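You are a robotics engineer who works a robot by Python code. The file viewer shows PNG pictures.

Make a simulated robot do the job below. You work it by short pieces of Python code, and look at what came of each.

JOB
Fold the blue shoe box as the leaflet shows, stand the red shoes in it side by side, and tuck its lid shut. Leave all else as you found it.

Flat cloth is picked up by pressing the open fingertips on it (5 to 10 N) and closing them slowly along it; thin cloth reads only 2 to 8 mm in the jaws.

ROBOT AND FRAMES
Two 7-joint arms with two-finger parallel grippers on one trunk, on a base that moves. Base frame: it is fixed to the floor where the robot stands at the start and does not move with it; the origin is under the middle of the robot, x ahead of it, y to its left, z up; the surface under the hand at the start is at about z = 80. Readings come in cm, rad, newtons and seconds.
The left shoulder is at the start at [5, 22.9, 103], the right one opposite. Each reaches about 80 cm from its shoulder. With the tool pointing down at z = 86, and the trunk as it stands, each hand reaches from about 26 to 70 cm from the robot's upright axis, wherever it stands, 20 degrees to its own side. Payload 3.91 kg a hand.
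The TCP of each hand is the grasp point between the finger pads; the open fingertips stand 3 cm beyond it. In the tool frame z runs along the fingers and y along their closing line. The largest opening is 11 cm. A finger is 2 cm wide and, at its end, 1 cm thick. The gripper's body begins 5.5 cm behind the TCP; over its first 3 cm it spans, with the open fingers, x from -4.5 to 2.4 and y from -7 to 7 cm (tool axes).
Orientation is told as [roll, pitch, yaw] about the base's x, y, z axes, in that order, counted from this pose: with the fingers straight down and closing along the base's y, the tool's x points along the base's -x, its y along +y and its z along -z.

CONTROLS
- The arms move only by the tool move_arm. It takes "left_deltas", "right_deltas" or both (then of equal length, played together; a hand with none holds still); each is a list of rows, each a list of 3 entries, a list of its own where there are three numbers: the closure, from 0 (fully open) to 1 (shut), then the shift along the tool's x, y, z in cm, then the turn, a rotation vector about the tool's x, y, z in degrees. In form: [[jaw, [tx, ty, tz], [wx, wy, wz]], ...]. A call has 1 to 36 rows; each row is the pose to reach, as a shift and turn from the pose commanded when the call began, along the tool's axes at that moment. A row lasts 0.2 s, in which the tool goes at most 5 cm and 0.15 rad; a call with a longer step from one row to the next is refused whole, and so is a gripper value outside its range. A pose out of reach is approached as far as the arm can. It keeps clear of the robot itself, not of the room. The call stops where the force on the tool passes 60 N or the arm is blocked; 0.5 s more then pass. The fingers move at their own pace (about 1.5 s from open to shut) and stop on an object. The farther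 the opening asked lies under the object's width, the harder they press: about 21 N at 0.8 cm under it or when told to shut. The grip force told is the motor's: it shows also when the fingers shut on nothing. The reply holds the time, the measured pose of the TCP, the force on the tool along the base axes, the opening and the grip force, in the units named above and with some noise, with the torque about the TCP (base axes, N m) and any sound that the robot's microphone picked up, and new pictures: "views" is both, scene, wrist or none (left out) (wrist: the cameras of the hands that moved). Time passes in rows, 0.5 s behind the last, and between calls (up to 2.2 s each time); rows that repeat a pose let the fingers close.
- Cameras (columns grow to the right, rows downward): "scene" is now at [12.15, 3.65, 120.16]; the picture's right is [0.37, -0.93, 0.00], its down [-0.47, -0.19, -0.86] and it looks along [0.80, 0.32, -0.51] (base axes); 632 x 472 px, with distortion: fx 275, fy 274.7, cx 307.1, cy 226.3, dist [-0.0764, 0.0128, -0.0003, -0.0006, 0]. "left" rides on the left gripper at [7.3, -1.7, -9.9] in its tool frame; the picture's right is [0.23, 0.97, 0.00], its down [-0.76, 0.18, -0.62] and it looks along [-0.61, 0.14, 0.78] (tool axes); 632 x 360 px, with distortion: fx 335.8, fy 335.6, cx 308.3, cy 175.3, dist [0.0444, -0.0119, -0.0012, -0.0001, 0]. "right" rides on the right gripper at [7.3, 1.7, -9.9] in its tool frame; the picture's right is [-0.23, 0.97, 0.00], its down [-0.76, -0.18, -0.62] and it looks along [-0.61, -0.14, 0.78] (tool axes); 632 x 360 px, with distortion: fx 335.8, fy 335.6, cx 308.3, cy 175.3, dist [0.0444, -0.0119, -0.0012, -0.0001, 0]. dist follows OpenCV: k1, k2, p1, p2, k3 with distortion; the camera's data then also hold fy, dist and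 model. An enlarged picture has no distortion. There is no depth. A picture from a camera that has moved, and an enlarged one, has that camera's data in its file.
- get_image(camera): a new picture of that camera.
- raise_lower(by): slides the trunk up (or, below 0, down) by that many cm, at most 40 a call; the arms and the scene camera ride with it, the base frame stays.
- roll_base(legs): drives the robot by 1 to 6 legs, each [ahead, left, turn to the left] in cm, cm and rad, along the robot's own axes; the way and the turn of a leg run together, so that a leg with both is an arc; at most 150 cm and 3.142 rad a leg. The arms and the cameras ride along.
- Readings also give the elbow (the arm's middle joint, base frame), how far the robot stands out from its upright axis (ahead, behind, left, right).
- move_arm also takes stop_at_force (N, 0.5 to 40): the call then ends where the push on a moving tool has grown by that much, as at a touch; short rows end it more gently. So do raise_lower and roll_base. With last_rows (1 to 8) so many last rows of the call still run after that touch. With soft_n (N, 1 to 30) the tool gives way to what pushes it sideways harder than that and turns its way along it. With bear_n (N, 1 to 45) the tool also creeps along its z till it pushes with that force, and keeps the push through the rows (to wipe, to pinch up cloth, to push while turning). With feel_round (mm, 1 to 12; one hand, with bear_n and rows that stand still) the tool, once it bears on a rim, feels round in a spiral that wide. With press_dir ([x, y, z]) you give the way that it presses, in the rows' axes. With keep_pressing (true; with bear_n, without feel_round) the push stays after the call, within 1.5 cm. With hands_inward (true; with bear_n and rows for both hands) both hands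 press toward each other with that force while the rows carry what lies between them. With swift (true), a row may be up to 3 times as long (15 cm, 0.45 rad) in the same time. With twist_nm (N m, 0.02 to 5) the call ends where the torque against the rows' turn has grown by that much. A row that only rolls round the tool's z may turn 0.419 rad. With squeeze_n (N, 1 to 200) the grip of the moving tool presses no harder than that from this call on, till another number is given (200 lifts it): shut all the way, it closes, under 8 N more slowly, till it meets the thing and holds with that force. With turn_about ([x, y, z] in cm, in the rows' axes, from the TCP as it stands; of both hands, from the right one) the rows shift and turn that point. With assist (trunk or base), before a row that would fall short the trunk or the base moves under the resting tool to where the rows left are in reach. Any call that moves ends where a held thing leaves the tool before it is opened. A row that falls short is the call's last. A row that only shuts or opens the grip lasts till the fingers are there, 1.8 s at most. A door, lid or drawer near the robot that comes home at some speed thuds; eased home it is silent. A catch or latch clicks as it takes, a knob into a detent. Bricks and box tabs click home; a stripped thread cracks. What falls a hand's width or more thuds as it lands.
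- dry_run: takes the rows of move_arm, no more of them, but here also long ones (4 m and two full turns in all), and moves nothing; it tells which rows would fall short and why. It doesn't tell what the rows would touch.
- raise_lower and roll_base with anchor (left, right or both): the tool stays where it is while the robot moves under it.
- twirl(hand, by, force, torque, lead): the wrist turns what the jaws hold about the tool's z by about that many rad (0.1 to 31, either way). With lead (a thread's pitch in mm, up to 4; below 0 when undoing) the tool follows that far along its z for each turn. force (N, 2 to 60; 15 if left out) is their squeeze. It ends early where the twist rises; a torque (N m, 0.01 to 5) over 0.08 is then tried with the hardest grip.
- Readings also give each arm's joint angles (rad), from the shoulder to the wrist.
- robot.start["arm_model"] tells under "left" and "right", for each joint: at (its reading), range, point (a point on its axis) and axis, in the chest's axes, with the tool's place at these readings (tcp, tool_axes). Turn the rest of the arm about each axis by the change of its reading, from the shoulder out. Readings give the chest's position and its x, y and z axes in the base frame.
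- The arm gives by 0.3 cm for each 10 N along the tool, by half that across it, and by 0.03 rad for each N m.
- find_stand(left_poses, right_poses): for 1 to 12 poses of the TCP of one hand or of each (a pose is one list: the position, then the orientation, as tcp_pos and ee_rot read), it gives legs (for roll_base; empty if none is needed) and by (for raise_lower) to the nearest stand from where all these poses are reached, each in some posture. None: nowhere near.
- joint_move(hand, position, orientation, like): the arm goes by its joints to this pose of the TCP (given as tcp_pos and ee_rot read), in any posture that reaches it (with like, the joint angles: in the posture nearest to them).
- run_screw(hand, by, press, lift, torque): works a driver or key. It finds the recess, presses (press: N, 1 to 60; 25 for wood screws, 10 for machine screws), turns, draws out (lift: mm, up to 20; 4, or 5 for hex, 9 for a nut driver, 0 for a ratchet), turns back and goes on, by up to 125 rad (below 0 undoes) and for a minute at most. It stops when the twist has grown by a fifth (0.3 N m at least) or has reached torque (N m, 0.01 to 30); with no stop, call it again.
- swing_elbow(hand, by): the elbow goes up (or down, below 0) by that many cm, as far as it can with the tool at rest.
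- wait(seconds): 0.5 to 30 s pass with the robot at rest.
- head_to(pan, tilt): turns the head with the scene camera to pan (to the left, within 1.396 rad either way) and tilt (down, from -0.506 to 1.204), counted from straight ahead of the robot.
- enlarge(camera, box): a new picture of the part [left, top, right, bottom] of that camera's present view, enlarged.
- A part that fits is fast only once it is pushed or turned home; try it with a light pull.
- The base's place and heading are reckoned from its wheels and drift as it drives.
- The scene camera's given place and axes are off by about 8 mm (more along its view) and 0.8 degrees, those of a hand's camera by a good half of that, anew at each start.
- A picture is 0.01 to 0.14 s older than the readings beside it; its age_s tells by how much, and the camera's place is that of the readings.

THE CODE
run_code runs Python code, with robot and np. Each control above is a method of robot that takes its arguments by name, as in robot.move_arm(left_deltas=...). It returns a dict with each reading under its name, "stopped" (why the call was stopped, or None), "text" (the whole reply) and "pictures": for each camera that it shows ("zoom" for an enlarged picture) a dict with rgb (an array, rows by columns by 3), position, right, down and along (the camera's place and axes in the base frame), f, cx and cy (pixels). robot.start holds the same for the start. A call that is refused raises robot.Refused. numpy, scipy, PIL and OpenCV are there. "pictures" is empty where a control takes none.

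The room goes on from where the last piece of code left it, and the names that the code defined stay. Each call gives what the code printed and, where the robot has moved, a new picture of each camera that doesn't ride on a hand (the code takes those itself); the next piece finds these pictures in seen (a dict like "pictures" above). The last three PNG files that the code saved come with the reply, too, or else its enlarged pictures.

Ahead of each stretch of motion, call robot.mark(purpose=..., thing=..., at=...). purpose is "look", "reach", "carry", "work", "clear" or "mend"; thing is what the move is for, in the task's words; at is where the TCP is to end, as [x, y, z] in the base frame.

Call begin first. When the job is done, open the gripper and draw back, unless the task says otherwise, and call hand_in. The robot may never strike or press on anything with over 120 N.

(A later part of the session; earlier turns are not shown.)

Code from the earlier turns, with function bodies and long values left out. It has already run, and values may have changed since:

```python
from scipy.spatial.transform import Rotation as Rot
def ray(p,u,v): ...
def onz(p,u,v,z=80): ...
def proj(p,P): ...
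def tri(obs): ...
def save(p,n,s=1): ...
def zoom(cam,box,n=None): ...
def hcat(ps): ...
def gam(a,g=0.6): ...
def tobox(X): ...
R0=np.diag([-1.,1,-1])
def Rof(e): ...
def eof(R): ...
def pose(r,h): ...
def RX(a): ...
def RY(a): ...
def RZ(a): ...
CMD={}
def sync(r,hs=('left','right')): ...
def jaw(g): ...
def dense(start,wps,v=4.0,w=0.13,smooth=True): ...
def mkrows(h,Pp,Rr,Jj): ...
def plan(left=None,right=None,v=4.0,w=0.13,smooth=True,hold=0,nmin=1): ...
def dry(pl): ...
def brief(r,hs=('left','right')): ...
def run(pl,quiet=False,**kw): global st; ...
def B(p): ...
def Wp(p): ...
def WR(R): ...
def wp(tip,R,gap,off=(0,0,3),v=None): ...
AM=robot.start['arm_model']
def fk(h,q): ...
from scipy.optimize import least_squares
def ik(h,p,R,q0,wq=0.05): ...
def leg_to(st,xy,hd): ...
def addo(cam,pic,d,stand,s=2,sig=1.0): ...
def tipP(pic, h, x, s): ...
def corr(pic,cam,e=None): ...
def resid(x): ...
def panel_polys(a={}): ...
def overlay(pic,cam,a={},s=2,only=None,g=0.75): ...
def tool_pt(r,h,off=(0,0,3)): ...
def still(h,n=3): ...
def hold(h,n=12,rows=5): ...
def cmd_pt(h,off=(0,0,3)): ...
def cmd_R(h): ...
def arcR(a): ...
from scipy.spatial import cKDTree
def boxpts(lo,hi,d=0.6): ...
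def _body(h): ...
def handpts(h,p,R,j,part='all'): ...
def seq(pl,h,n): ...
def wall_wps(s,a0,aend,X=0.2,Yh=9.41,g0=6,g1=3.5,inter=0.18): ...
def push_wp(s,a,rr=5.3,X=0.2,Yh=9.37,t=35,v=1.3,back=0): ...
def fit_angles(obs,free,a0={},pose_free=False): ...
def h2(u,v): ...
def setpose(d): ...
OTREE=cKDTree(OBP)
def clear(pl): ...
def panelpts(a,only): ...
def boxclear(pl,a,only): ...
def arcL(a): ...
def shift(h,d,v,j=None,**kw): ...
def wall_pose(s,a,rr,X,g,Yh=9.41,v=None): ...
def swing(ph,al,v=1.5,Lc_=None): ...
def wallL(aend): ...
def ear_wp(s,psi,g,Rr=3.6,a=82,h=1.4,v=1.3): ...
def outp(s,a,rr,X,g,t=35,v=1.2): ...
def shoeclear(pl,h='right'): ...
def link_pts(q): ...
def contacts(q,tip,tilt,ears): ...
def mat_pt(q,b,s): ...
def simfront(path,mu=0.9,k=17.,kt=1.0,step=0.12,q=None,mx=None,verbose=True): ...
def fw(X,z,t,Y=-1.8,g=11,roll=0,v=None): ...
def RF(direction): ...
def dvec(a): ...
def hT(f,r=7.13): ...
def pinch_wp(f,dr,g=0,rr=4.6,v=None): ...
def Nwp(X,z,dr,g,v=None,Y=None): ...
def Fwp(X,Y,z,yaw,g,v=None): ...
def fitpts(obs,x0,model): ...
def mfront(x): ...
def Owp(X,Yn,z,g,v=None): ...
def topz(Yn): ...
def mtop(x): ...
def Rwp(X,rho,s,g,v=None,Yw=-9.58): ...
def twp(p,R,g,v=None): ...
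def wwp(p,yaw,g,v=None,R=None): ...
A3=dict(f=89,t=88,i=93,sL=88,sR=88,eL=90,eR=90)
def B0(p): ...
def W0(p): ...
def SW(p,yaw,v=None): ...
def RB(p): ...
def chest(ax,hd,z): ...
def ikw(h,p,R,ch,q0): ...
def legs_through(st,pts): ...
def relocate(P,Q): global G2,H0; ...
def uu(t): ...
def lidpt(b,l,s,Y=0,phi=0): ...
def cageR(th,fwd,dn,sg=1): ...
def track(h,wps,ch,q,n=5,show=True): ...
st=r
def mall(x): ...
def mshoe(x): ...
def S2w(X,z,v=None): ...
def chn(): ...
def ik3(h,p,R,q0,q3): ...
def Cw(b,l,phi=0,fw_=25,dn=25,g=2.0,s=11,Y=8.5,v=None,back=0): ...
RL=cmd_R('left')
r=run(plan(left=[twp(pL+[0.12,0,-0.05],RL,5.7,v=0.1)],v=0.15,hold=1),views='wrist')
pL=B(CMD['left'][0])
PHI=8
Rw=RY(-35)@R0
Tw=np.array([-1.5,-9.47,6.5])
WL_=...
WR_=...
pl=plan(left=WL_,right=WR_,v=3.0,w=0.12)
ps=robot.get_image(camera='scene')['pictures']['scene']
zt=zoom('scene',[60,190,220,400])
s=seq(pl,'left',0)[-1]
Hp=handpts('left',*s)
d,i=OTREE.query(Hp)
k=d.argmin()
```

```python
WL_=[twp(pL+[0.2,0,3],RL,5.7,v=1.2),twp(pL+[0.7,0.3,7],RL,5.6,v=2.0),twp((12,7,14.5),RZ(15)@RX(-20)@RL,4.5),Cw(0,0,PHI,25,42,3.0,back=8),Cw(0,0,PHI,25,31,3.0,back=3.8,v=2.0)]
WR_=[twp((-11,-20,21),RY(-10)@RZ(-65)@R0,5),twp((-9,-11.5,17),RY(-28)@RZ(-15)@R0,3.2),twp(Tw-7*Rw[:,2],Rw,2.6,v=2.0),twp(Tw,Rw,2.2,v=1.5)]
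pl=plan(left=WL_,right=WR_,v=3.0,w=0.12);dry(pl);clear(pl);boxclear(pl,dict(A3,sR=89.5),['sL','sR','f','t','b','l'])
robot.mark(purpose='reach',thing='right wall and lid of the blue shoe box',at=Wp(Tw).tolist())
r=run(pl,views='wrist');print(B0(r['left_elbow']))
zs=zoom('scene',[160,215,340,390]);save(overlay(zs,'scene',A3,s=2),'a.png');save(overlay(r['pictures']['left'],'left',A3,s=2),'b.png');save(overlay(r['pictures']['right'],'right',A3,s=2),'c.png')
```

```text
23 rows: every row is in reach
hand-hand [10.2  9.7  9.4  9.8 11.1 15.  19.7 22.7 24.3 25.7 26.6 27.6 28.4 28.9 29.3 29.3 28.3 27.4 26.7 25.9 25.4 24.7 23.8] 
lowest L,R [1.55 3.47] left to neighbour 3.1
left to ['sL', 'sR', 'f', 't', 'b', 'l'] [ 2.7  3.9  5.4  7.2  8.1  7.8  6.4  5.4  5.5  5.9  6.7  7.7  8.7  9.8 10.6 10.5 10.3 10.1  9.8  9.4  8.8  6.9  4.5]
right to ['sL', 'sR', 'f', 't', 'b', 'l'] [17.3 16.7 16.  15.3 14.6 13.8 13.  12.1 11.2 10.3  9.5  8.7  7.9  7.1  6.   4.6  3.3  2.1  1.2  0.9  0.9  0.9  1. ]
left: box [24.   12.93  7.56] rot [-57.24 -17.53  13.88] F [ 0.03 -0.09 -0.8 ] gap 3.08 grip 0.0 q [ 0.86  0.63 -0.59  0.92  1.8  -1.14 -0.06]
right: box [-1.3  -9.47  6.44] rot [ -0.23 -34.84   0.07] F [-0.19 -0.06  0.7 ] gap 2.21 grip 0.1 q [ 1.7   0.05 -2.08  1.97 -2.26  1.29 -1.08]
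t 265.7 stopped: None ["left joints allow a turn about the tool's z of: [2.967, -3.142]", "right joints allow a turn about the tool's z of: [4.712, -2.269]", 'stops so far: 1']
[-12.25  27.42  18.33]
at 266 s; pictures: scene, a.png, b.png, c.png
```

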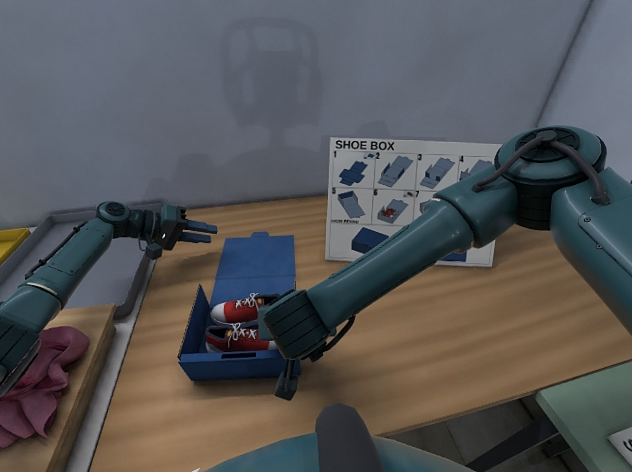

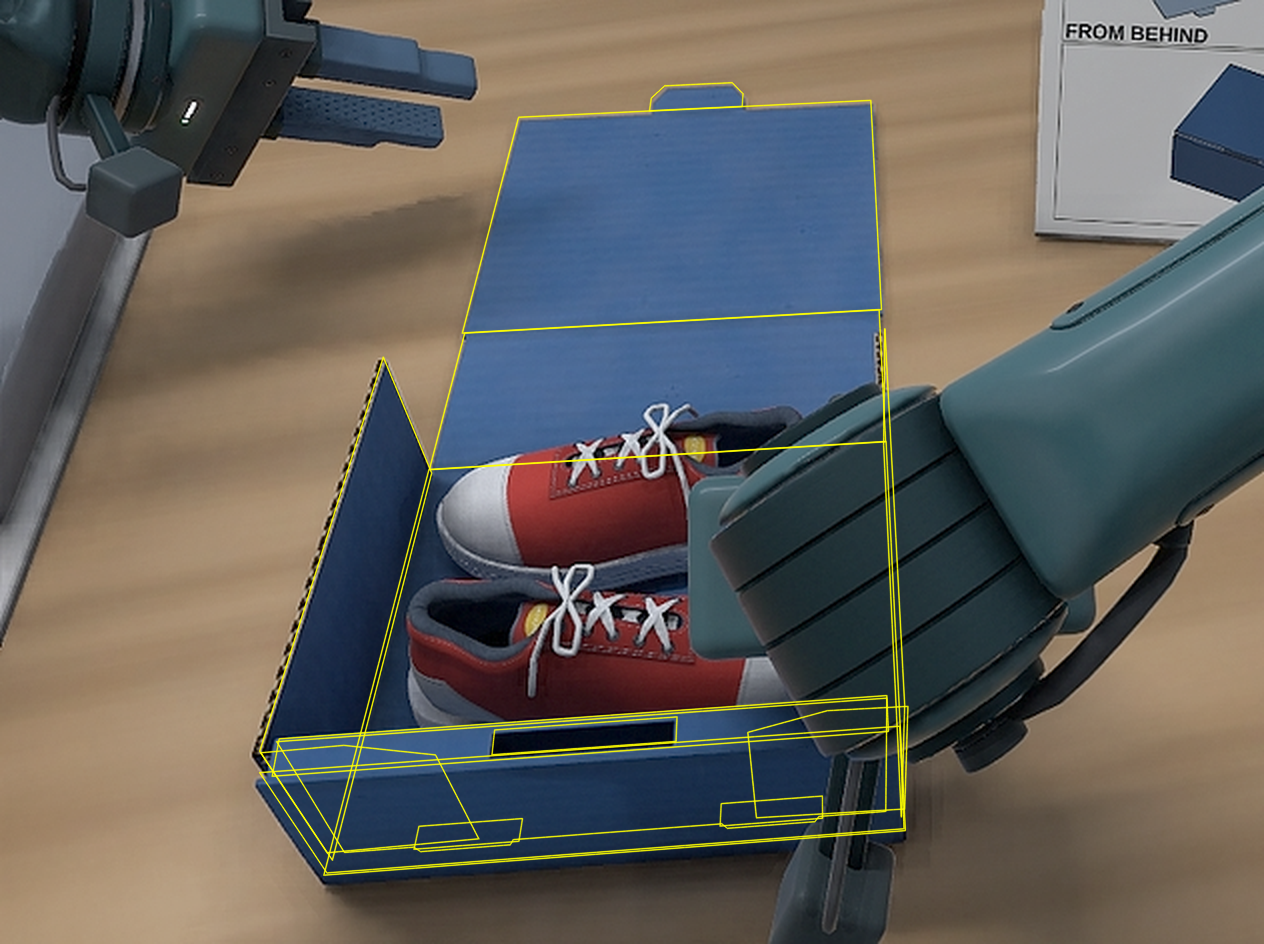

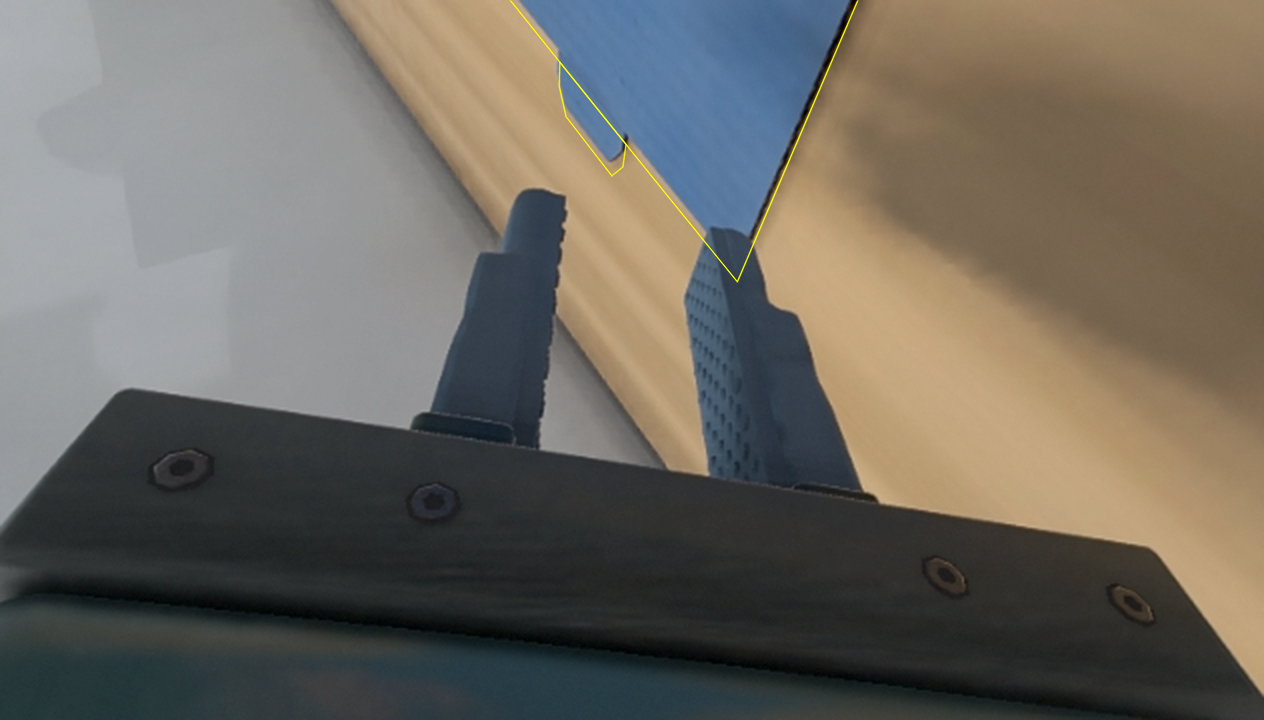

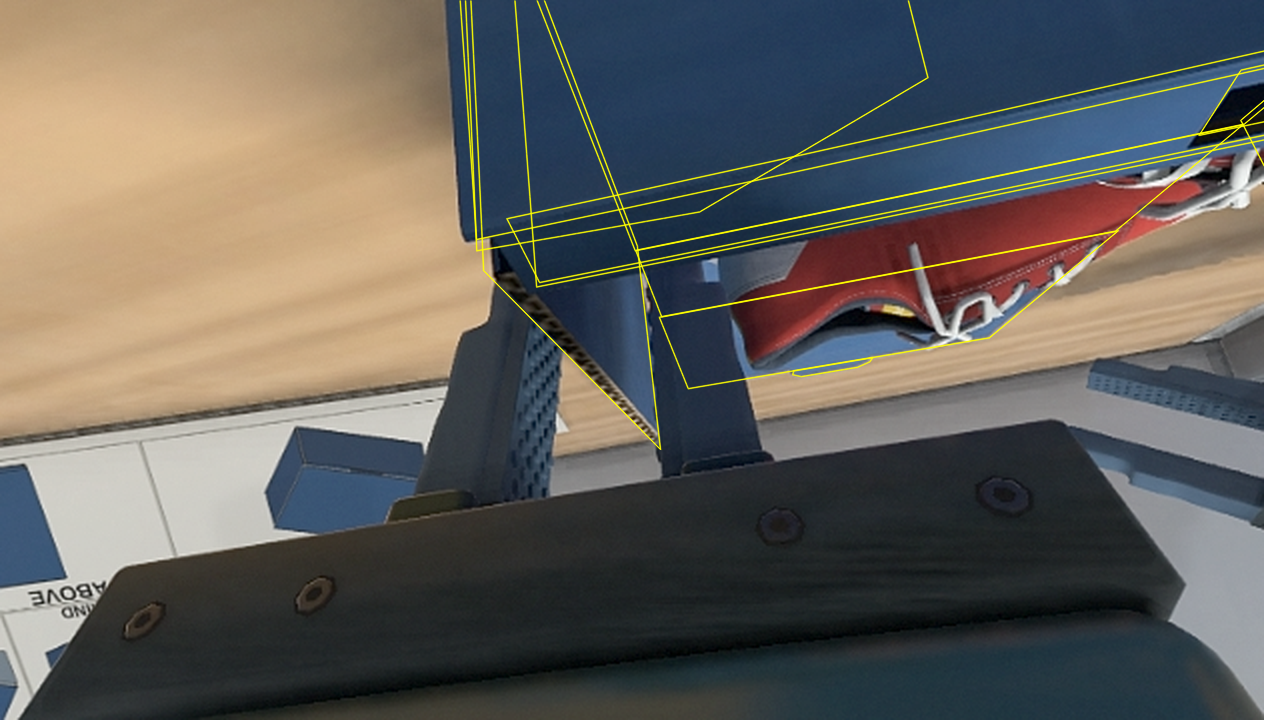

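```python
pr=st['pictures']['right']
obs=[(zs,'scene',k,h2(*uv)) for k,uv in dict(knot=(656,430),eye=(573,483),pc=(551,497),cap=(521,565)).items()]+[(pr,'right',k,h2(*uv)) for k,uv in dict(lace=(913,246),knot=(950,333)).items()]
def mshoe2(x): return mshoe([x[0],x[1],.25,0,0,x[2]])
print(fitpts(obs,[4.5,0,0],mshoe2))
robot.mark(purpose='reach',thing='lid of the blue shoe box',at=Cw(0,0,PHI,25,31)[0].tolist())
r=robot.swing_elbow(hand='left',by=6);st=r;brief(r,('left',));print(B0(r['left_elbow']))
```

```text
(array([ 4.97, -0.26,  4.53]), array([ 2.2, -3.4, -0.3, -1.8, -0.8,  1.2,  1.9,  0.1, -0.5, -3. ,  1.7, -2.5]))
left: box [24.03 12.91  7.57] rot [-57.24 -17.53  13.88] F [ 0.   -0.32  1.1 ] gap 3.08 grip 0.1 q [ 1.12  0.78 -1.27  0.92  2.37 -0.92 -0.2 ]
t 267.0 stopped: None ['stops so far: 1']
[-11.03  30.07  24.1 ]
at 267 s; pictures: scene
```

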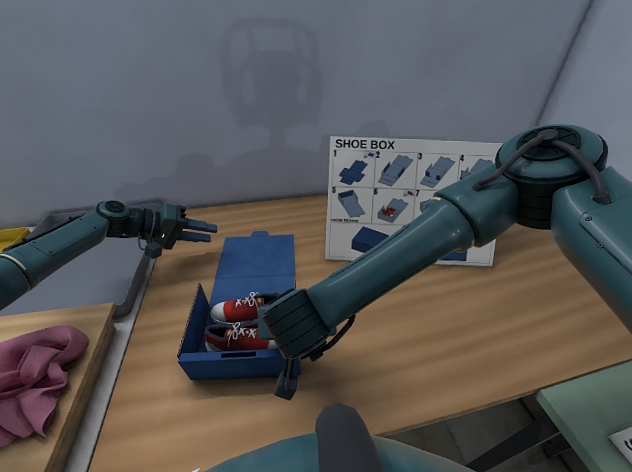

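```python
sync(st);CMD['right'][2]=jaw(2.2);CMD['left'][2]=jaw(3.0)
robot.mark(purpose='work',thing='lid of the blue shoe box',at=Wp(Tw+[-0.9,0,0.8]).tolist())
r=run(shift('right',(0,0,0),1,j=1.0,hold=1),squeeze_n=200)
pW=B(CMD['right'][0]);RW=cmd_R('right');E=np.array([-7.6,0,0])
def Tilt(phi,v=None): return twp(E+RY(-phi)@(pW-E),RY(-phi)@RW,0,v=v)
pl=plan(right=[Tilt(4),Tilt(8)],v=1.0,w=0.035);dry(pl)
r=run(pl,views='wrist')
zs=zoom('scene',[160,205,340,390]);pl_=robot.get_image(camera='left')['pictures']['left']
_pp=panel_polys
def panel_polys(a={}):
    out=_pp(a);ph=a.get('phi',0);E_=np.array([-7.87,0,0])
    return {k:E_+(v-E_)@RY(-ph).T for k,v in out.items()} if ph else out
A4=dict(A3,sR=89.5,phi=8)
save(overlay(zs,'scene',A4,s=2),'a.png');save(overlay(pl_,'left',A4,s=2),'b.png')
```

```text
right: box [-1.3  -9.48  6.41] rot [ -0.34 -34.95   0.13] F [-0.73  0.6   1.  ] gap 0.23 grip 20.9 q [ 1.71  0.06 -2.08  1.97 -2.25  1.29 -1.08]
t 268.2 stopped: None ["right joints allow a turn about the tool's z of: [4.712, -2.269]", 'stops so far: 1']
4 rows: every row is in reach
right: box [-2.32 -9.38  7.34] rot [  0.29 -42.63  -0.22] F [0.12 0.57 1.  ] gap 0.23 grip 21.0 q [ 1.72  0.02 -2.12  2.05 -2.39  1.39 -0.94]
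t 269.5 stopped: None ["right joints allow a turn about the tool's z of: [4.538, -1.92]", 'stops so far: 1']
at 269 s; pictures: scene, a.png, b.png
```

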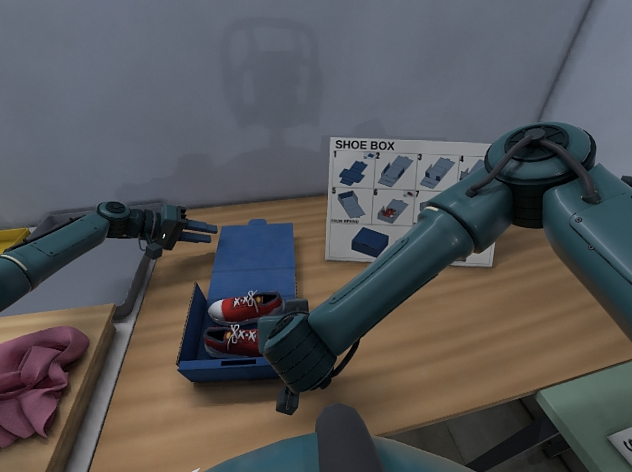

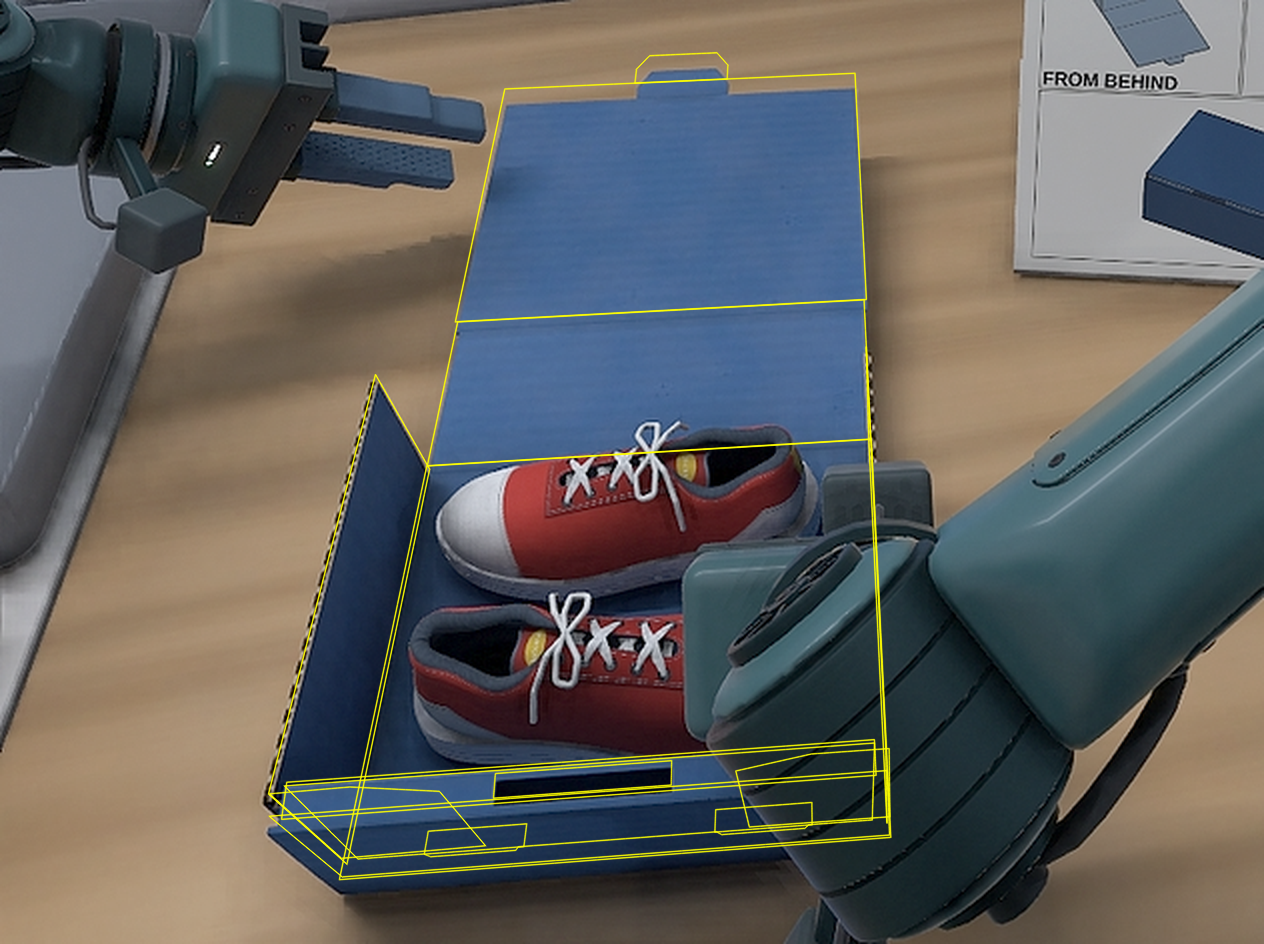

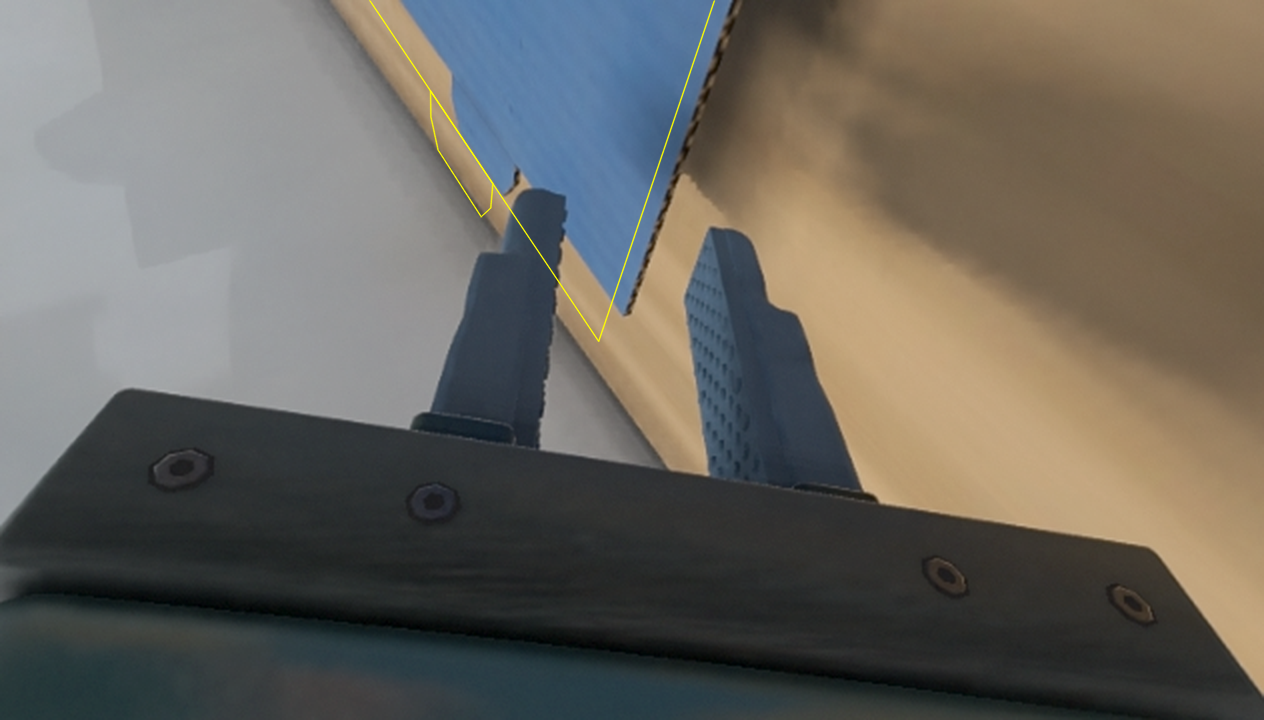

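```python
X,e=tri([(corr(zs,'scene'),*h2(505,104)),(corr(pl_,'left'),*h2(625,314))]);print(B(X),e)
obs=[(zs,'scene','l',2,h2(505,104)),(zs,'scene','l',1,h2(854,88)),(zs,'scene','l',0,h2(865,305)),(pl_,'left','l',2,h2(623,314)),(zs,'scene','sL',2,h2(376,376))]
x,e=fit_angles(obs,['phi','b'],dict(A4,b=-2));print(x,e);A4.update(phi=x[0],b=x[1])
P0=lidpt(x[1],0,11,9.5,x[0]);print(P0)
def Cp(P,th,fw_,dn,g,v=None): return wp(P,cageR(th,fw_,dn,-1),g,off=(0,0,2),v=v)
WL_=[Cp(P0+[-0.8,1.3,0.3],6,25,29,3.0),Cp(P0+[0,-1.1,-0.15],6,25,28,2.6,v=1.2)]
pl=plan(left=WL_,v=1.5,w=0.08);dry(pl);clear(pl)
for p_,R_,j_ in seq(pl,'left',0):
    g=11*(1-j_);print([B(p_+R_@np.array(o)).round(1) for o in ((-1,g/2,3),(1,g/2,3),(1,g/2+1,3),(-1,-g/2,3))],B(p_+R_@np.array((2.4,5.2,-5.5))).round(1))
```

```text
[29.76  9.49  4.85] [np.float64(0.16), np.float64(0.16)]
[ 7.66 -2.23] 7.319716856040998
[26.05  9.5   3.98]
4 rows: every row is in reach
hand-hand [24.9 24.8 24.3 23.7] 
lowest L,R [1.16 4.32] left to neighbour 1.7
[array([26.5, 11.5,  3.5]), array([24.6, 11. ,  2.9]), array([24.7, 11.5,  2.1]), array([26.2,  9.8,  5.9])] [20.6 19.4  3.7]
[array([26.7, 10.9,  2.7]), array([24.9, 10.4,  2.2]), array([25. , 10.9,  1.4]), array([26.5,  9.3,  5.2])] [20.8 18.8  2.8]
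[array([27. ,  9.9,  2.6]), array([25.2,  9.4,  2. ]), array([25.3,  9.9,  1.2]), array([26.8,  8.4,  4.9])] [21.1 17.9  2.5]
[array([27.5,  8.6,  2.5]), array([25.6,  8. ,  2. ]), array([25.7,  8.6,  1.2]), array([27.2,  7.2,  4.7])] [21.5 16.5  2.3]
at 269 s; pictures: scene
```

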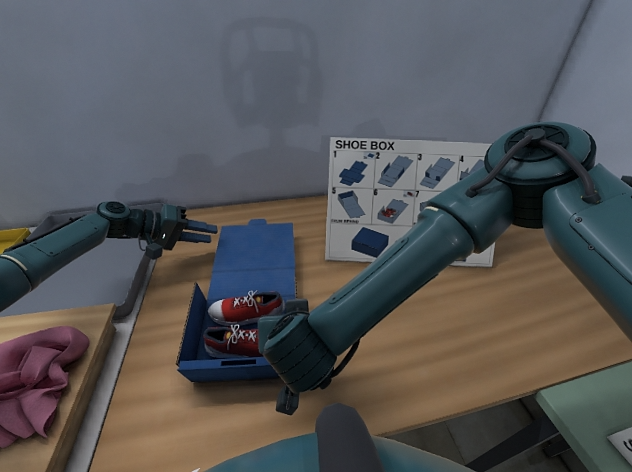

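```python
WL_=[Cp(P0+[-0.7,0.9,0.9],6,25,30,3.0),Cp(P0+[0,-1.2,0.3],6,25,28,2.6,v=1.2)]
pl=plan(left=WL_,v=1.2,w=0.08);clear(pl)
robot.mark(purpose='reach',thing='lid of the blue shoe box',at=pl['left'][1][0].tolist())
r=run(pl,views='wrist');print(B0(r['left_elbow']))
zs=zoom('scene',[140,195,320,330]);pl_=r['pictures']['left']
save(overlay(zs,'scene',A4,s=2),'a.png');save(overlay(pl_,'left',A4,s=2),'b.png')
```

```text
hand-hand [24.7 24.5 24.1 23.6] 
lowest L,R [1.61 4.32] left to neighbour 2.3
left: box [25.37 10.01  5.48] rot [-60.79 -15.76  16.4 ] F [0.28 0.41 0.5 ] gap 2.58 grip 0.0 q [ 1.07  0.66 -1.22  0.79  2.4  -0.91 -0.25]
t 271.0 stopped: None ["left joints allow a turn about the tool's z of: [2.793, -3.316]", 'stops so far: 1']
[-10.28  27.13  22.16]
at 271 s; pictures: scene, a.png, b.png
```

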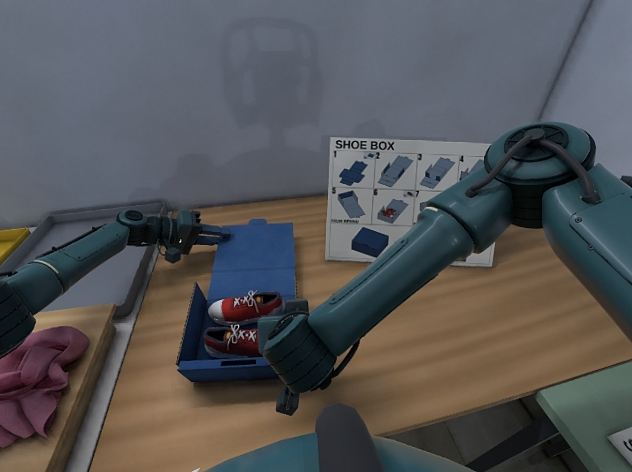

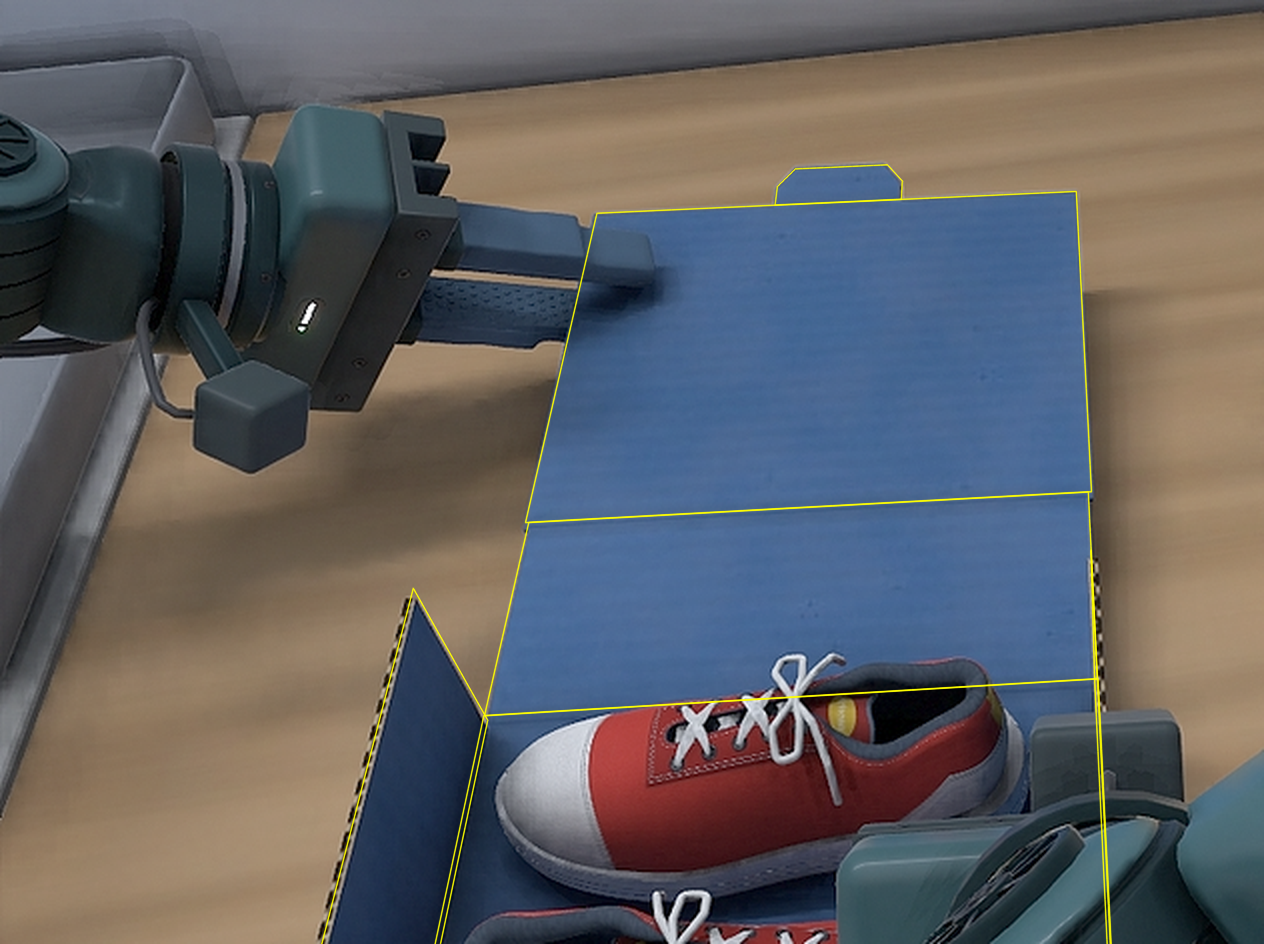

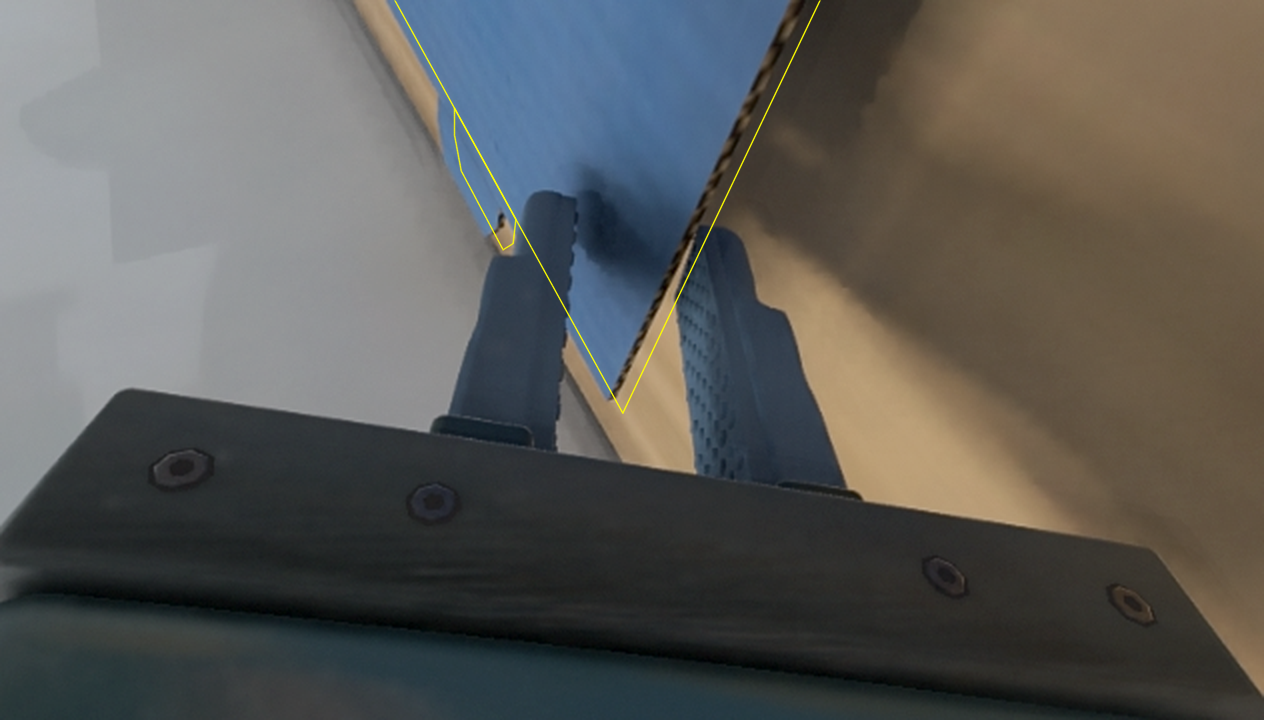

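```python
sync(st,('left',));CMD['left'][2]=jaw(2.6)
def Cl(b,l,fw_,dn,g=2.2,s=11,Y=7.9,v=None): return Cp(lidpt(b,l,s,Y),b+l,fw_,dn,g,v=v)
WL_=[Cl(20,0,25,28,v=1.0),Cl(32,0,24,28,v=1.6),Cl(47,0,22,29),Cl(62,0,20,30),Cl(77,0,17,30),Cl(90,2,14,30),Cl(90,15,12,30,v=1.2),Cl(90,28,10,30,v=1.2)]
WR_=[Tilt(6,v=0.15),Tilt(3,v=0.2),Tilt(0,v=0.2)]
plL=plan(left=WL_,v=2.0,w=0.1);n=len(plL['left'][0])
plR=plan(right=WR_,v=0.2,w=0.03);m=len(plR['right'][0]);print(n,m)
def pad(x,n):
    m=len(x[0]);return (x[0]+[x[0][-1]]*(n-m),x[1],tuple(np.concatenate([a,np.repeat(a[-1:],n-m,0)]) for a in x[2]))
pl=dict(left=plL['left'],right=pad(plR['right'],n));dry(pl);clear(pl)
boxclear({'left':pl['left']},A3,['sL']);
T=cKDTree(panelpts(dict(A3,b=90,l=28),['b','l','k']));print('lid to right hand',T.query(handpts('right',*pl['right'][1]))[0].min())
```

```text
21 7
21 rows: every row is in reach
hand-hand [23.3 22.9 22.6 22.4 22.2 22.1 22.1 22.2 21.  19.7 18.5 17.4 16.4 15.6 14.9 14.3 13.7 13.2 12.8 12.4 12.1] 
lowest L,R [2.66 3.35] left to neighbour 4.2
left to ['sL'] [ 5.6  5.4  5.5  6.1  6.8  7.8  8.9  9.9 10.8 11.2 10.8 10.5 10.2 10.1 10.1  9.9  9.6  9.3  8.9  8.4  7.9]
lid to right hand 4.894408399263276
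at 271 s; pictures: scene
```

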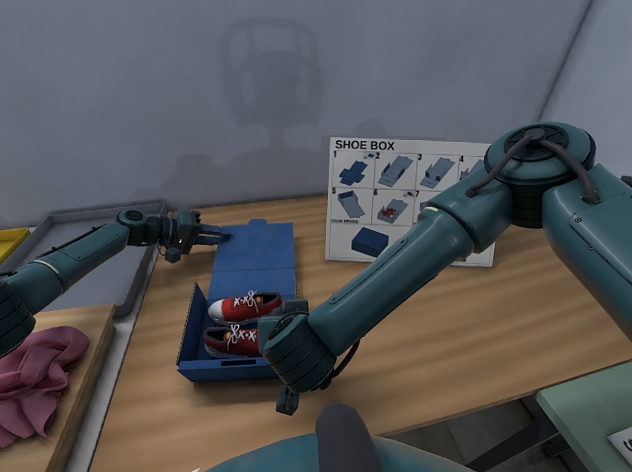

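```python
plL=plan(left=WL_[:3],v=2.0,w=0.1);n=len(plL['left'][0])
pl=dict(left=plL['left'],right=pad(plR['right'],n))
robot.mark(purpose='work',thing='back wall and lid of the blue shoe box',at=WL_[-1][0].tolist())
r=run(pl,views='wrist');print(B0(r['left_elbow']))
zs=zoom('scene',[140,170,340,390]);pl_=r['pictures']['left'];A4.update(phi=0,b=45)
save(overlay(zs,'scene',A4,s=2),'a.png');save(overlay(pl_,'left',A4,s=2),'b.png')
```

```text
left: box [19.61  9.43 14.6 ] rot [-49.1  -42.11  -8.07] F [ 0.02  2.12 -1.3 ] gap 2.3 grip 0.9 q [ 1.17  0.95 -1.25  1.32  2.29 -0.84 -0.47]
right: box [-1.52 -9.45  6.45] rot [  0.23 -35.01  -0.16] F [ 1.68 -1.86  3.  ] gap 0.27 grip 20.9 q [ 1.71  0.05 -2.09  1.98 -2.26  1.28 -1.06]
t 272.9 stopped: None ["left joints allow a turn about the tool's z of: [2.618, -3.665]", "right joints allow a turn about the tool's z of: [4.712, -2.269]", 'stops so far: 1']
[-13.24  34.6   26.45]
at 273 s; pictures: scene, a.png, b.png
```

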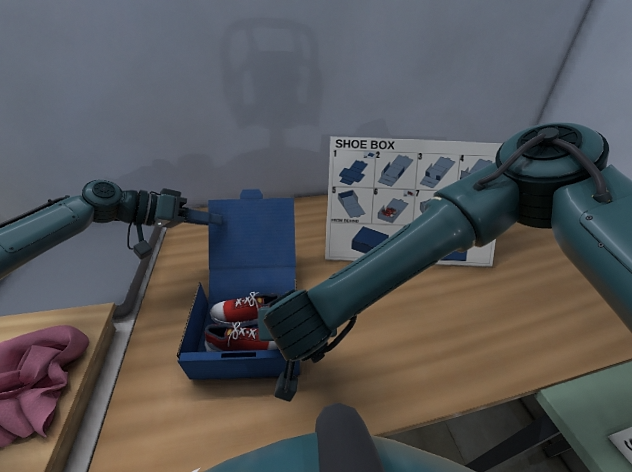

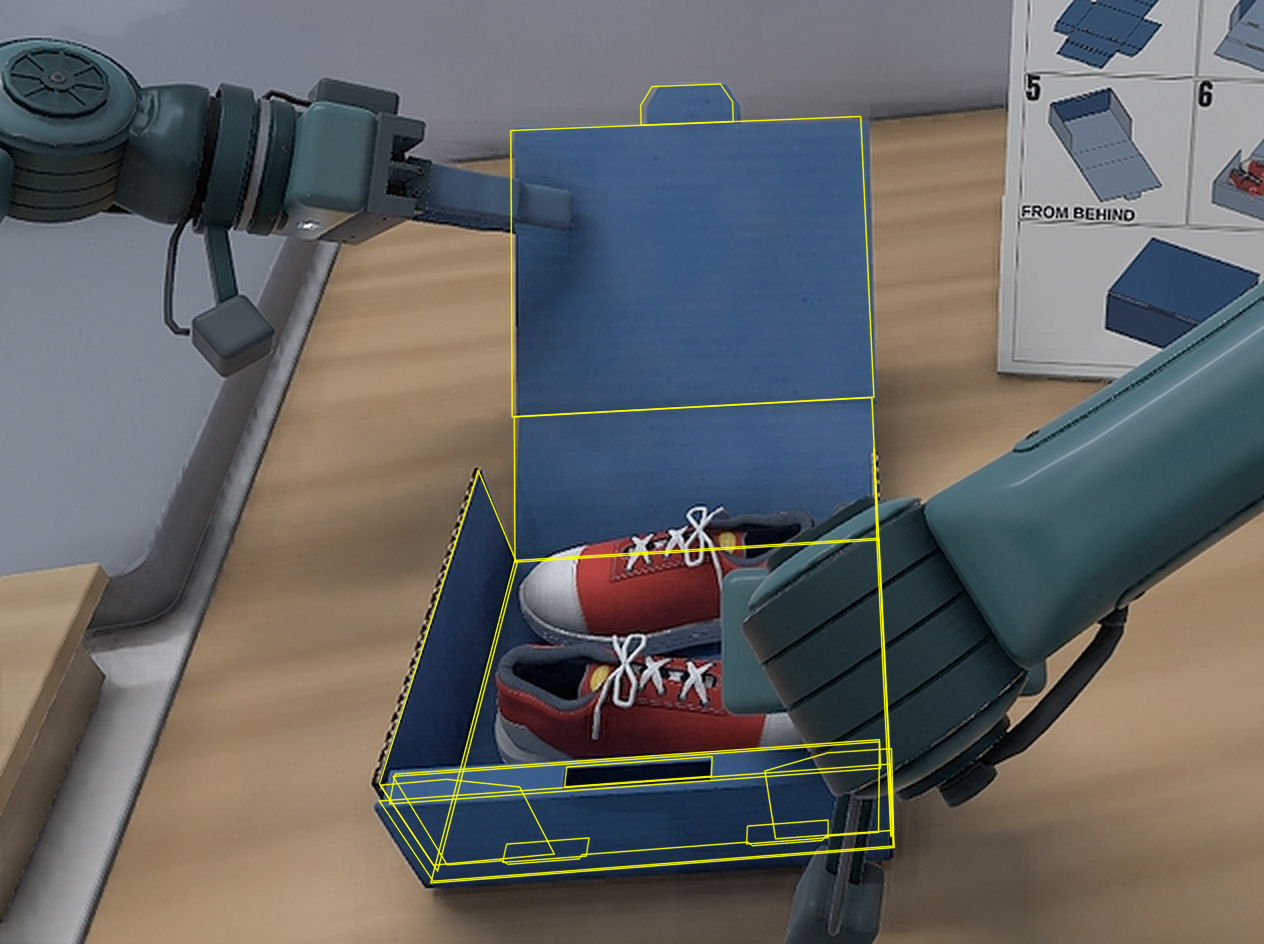

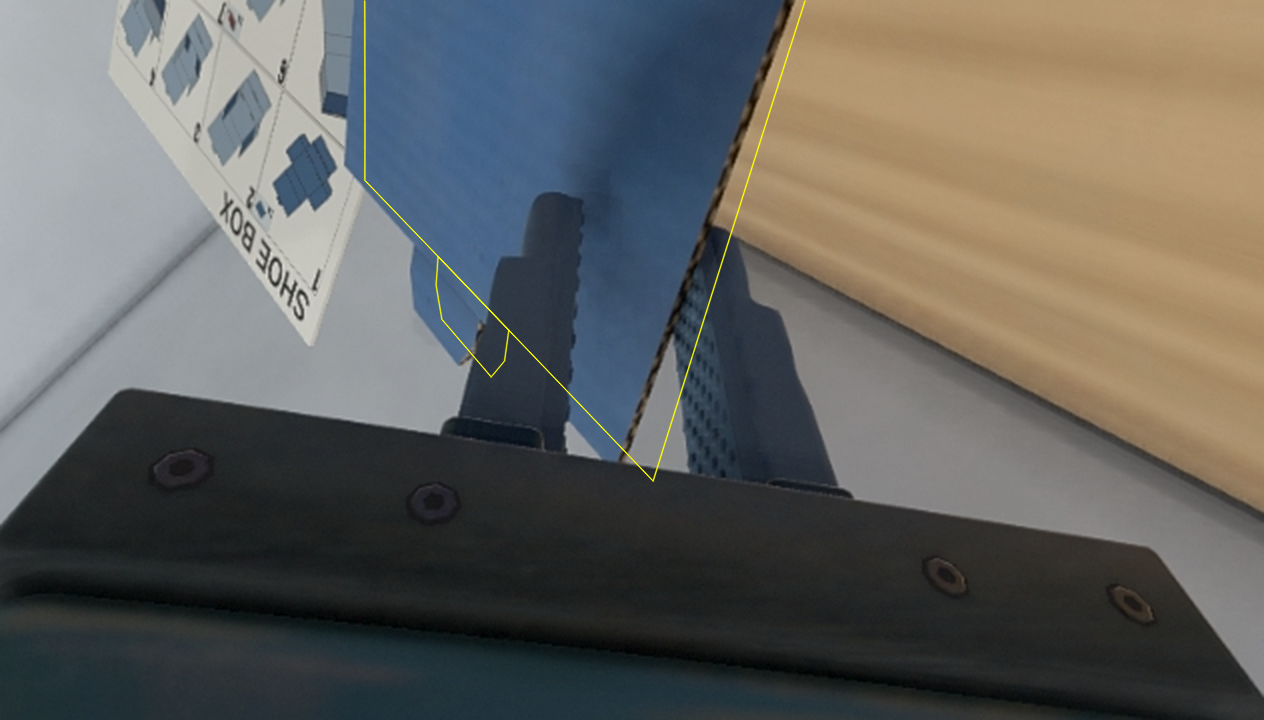

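```python
WL_=[Cl(62,0,19,30,Y=8.0),Cl(77,0,15,30,Y=8.0),Cl(90,2,11,30,Y=8.0),Cl(90,15,8,30,v=1.2,Y=8.0),Cl(90,28,8,30,v=1.2,Y=8.0)]
pl=plan(left=WL_,v=2.0,w=0.1);dry(pl)
r=run(pl,views='wrist');print(B0(r['left_elbow']));brief(r,('right',))
zs=zoom('scene',[120,170,340,390]);pl_=r['pictures']['left'];A4.update(phi=0,b=89,l=27)
save(overlay(zs,'scene',A4,s=2),'a.png');save(overlay(pl_,'left',A4,s=2),'b.png');pr=robot.get_image(camera='right')['pictures']['right'];save(overlay(pr,'right',A4,s=2),'c.png')
```

```text
15 rows: every row is in reach
left: box [ 2.32  9.52 18.39] rot [  43.26  -47.04 -133.89] F [0.85 0.6  0.7 ] gap 2.3 grip 0.6 q [ 0.89  1.35 -1.    1.95  2.33 -0.89 -1.72]
t 276.2 stopped: None ["left joints allow a turn about the tool's z of: [1.396, -4.887]", 'stops so far: 1']
[-23.24  42.05  29.31]
right: box [-1.57 -9.24  6.43] rot [  0.17 -35.01   0.13] F [-0.13  0.38  4.6 ] gap 0.21 grip 21.3 q [ 1.71  0.05 -2.09  1.98 -2.27  1.28 -1.07]
t 276.2 stopped: None ["left joints allow a turn about the tool's z of: [1.396, -4.887]", 'stops so far: 1']
at 276 s; pictures: scene, a.png, b.png, c.png
```

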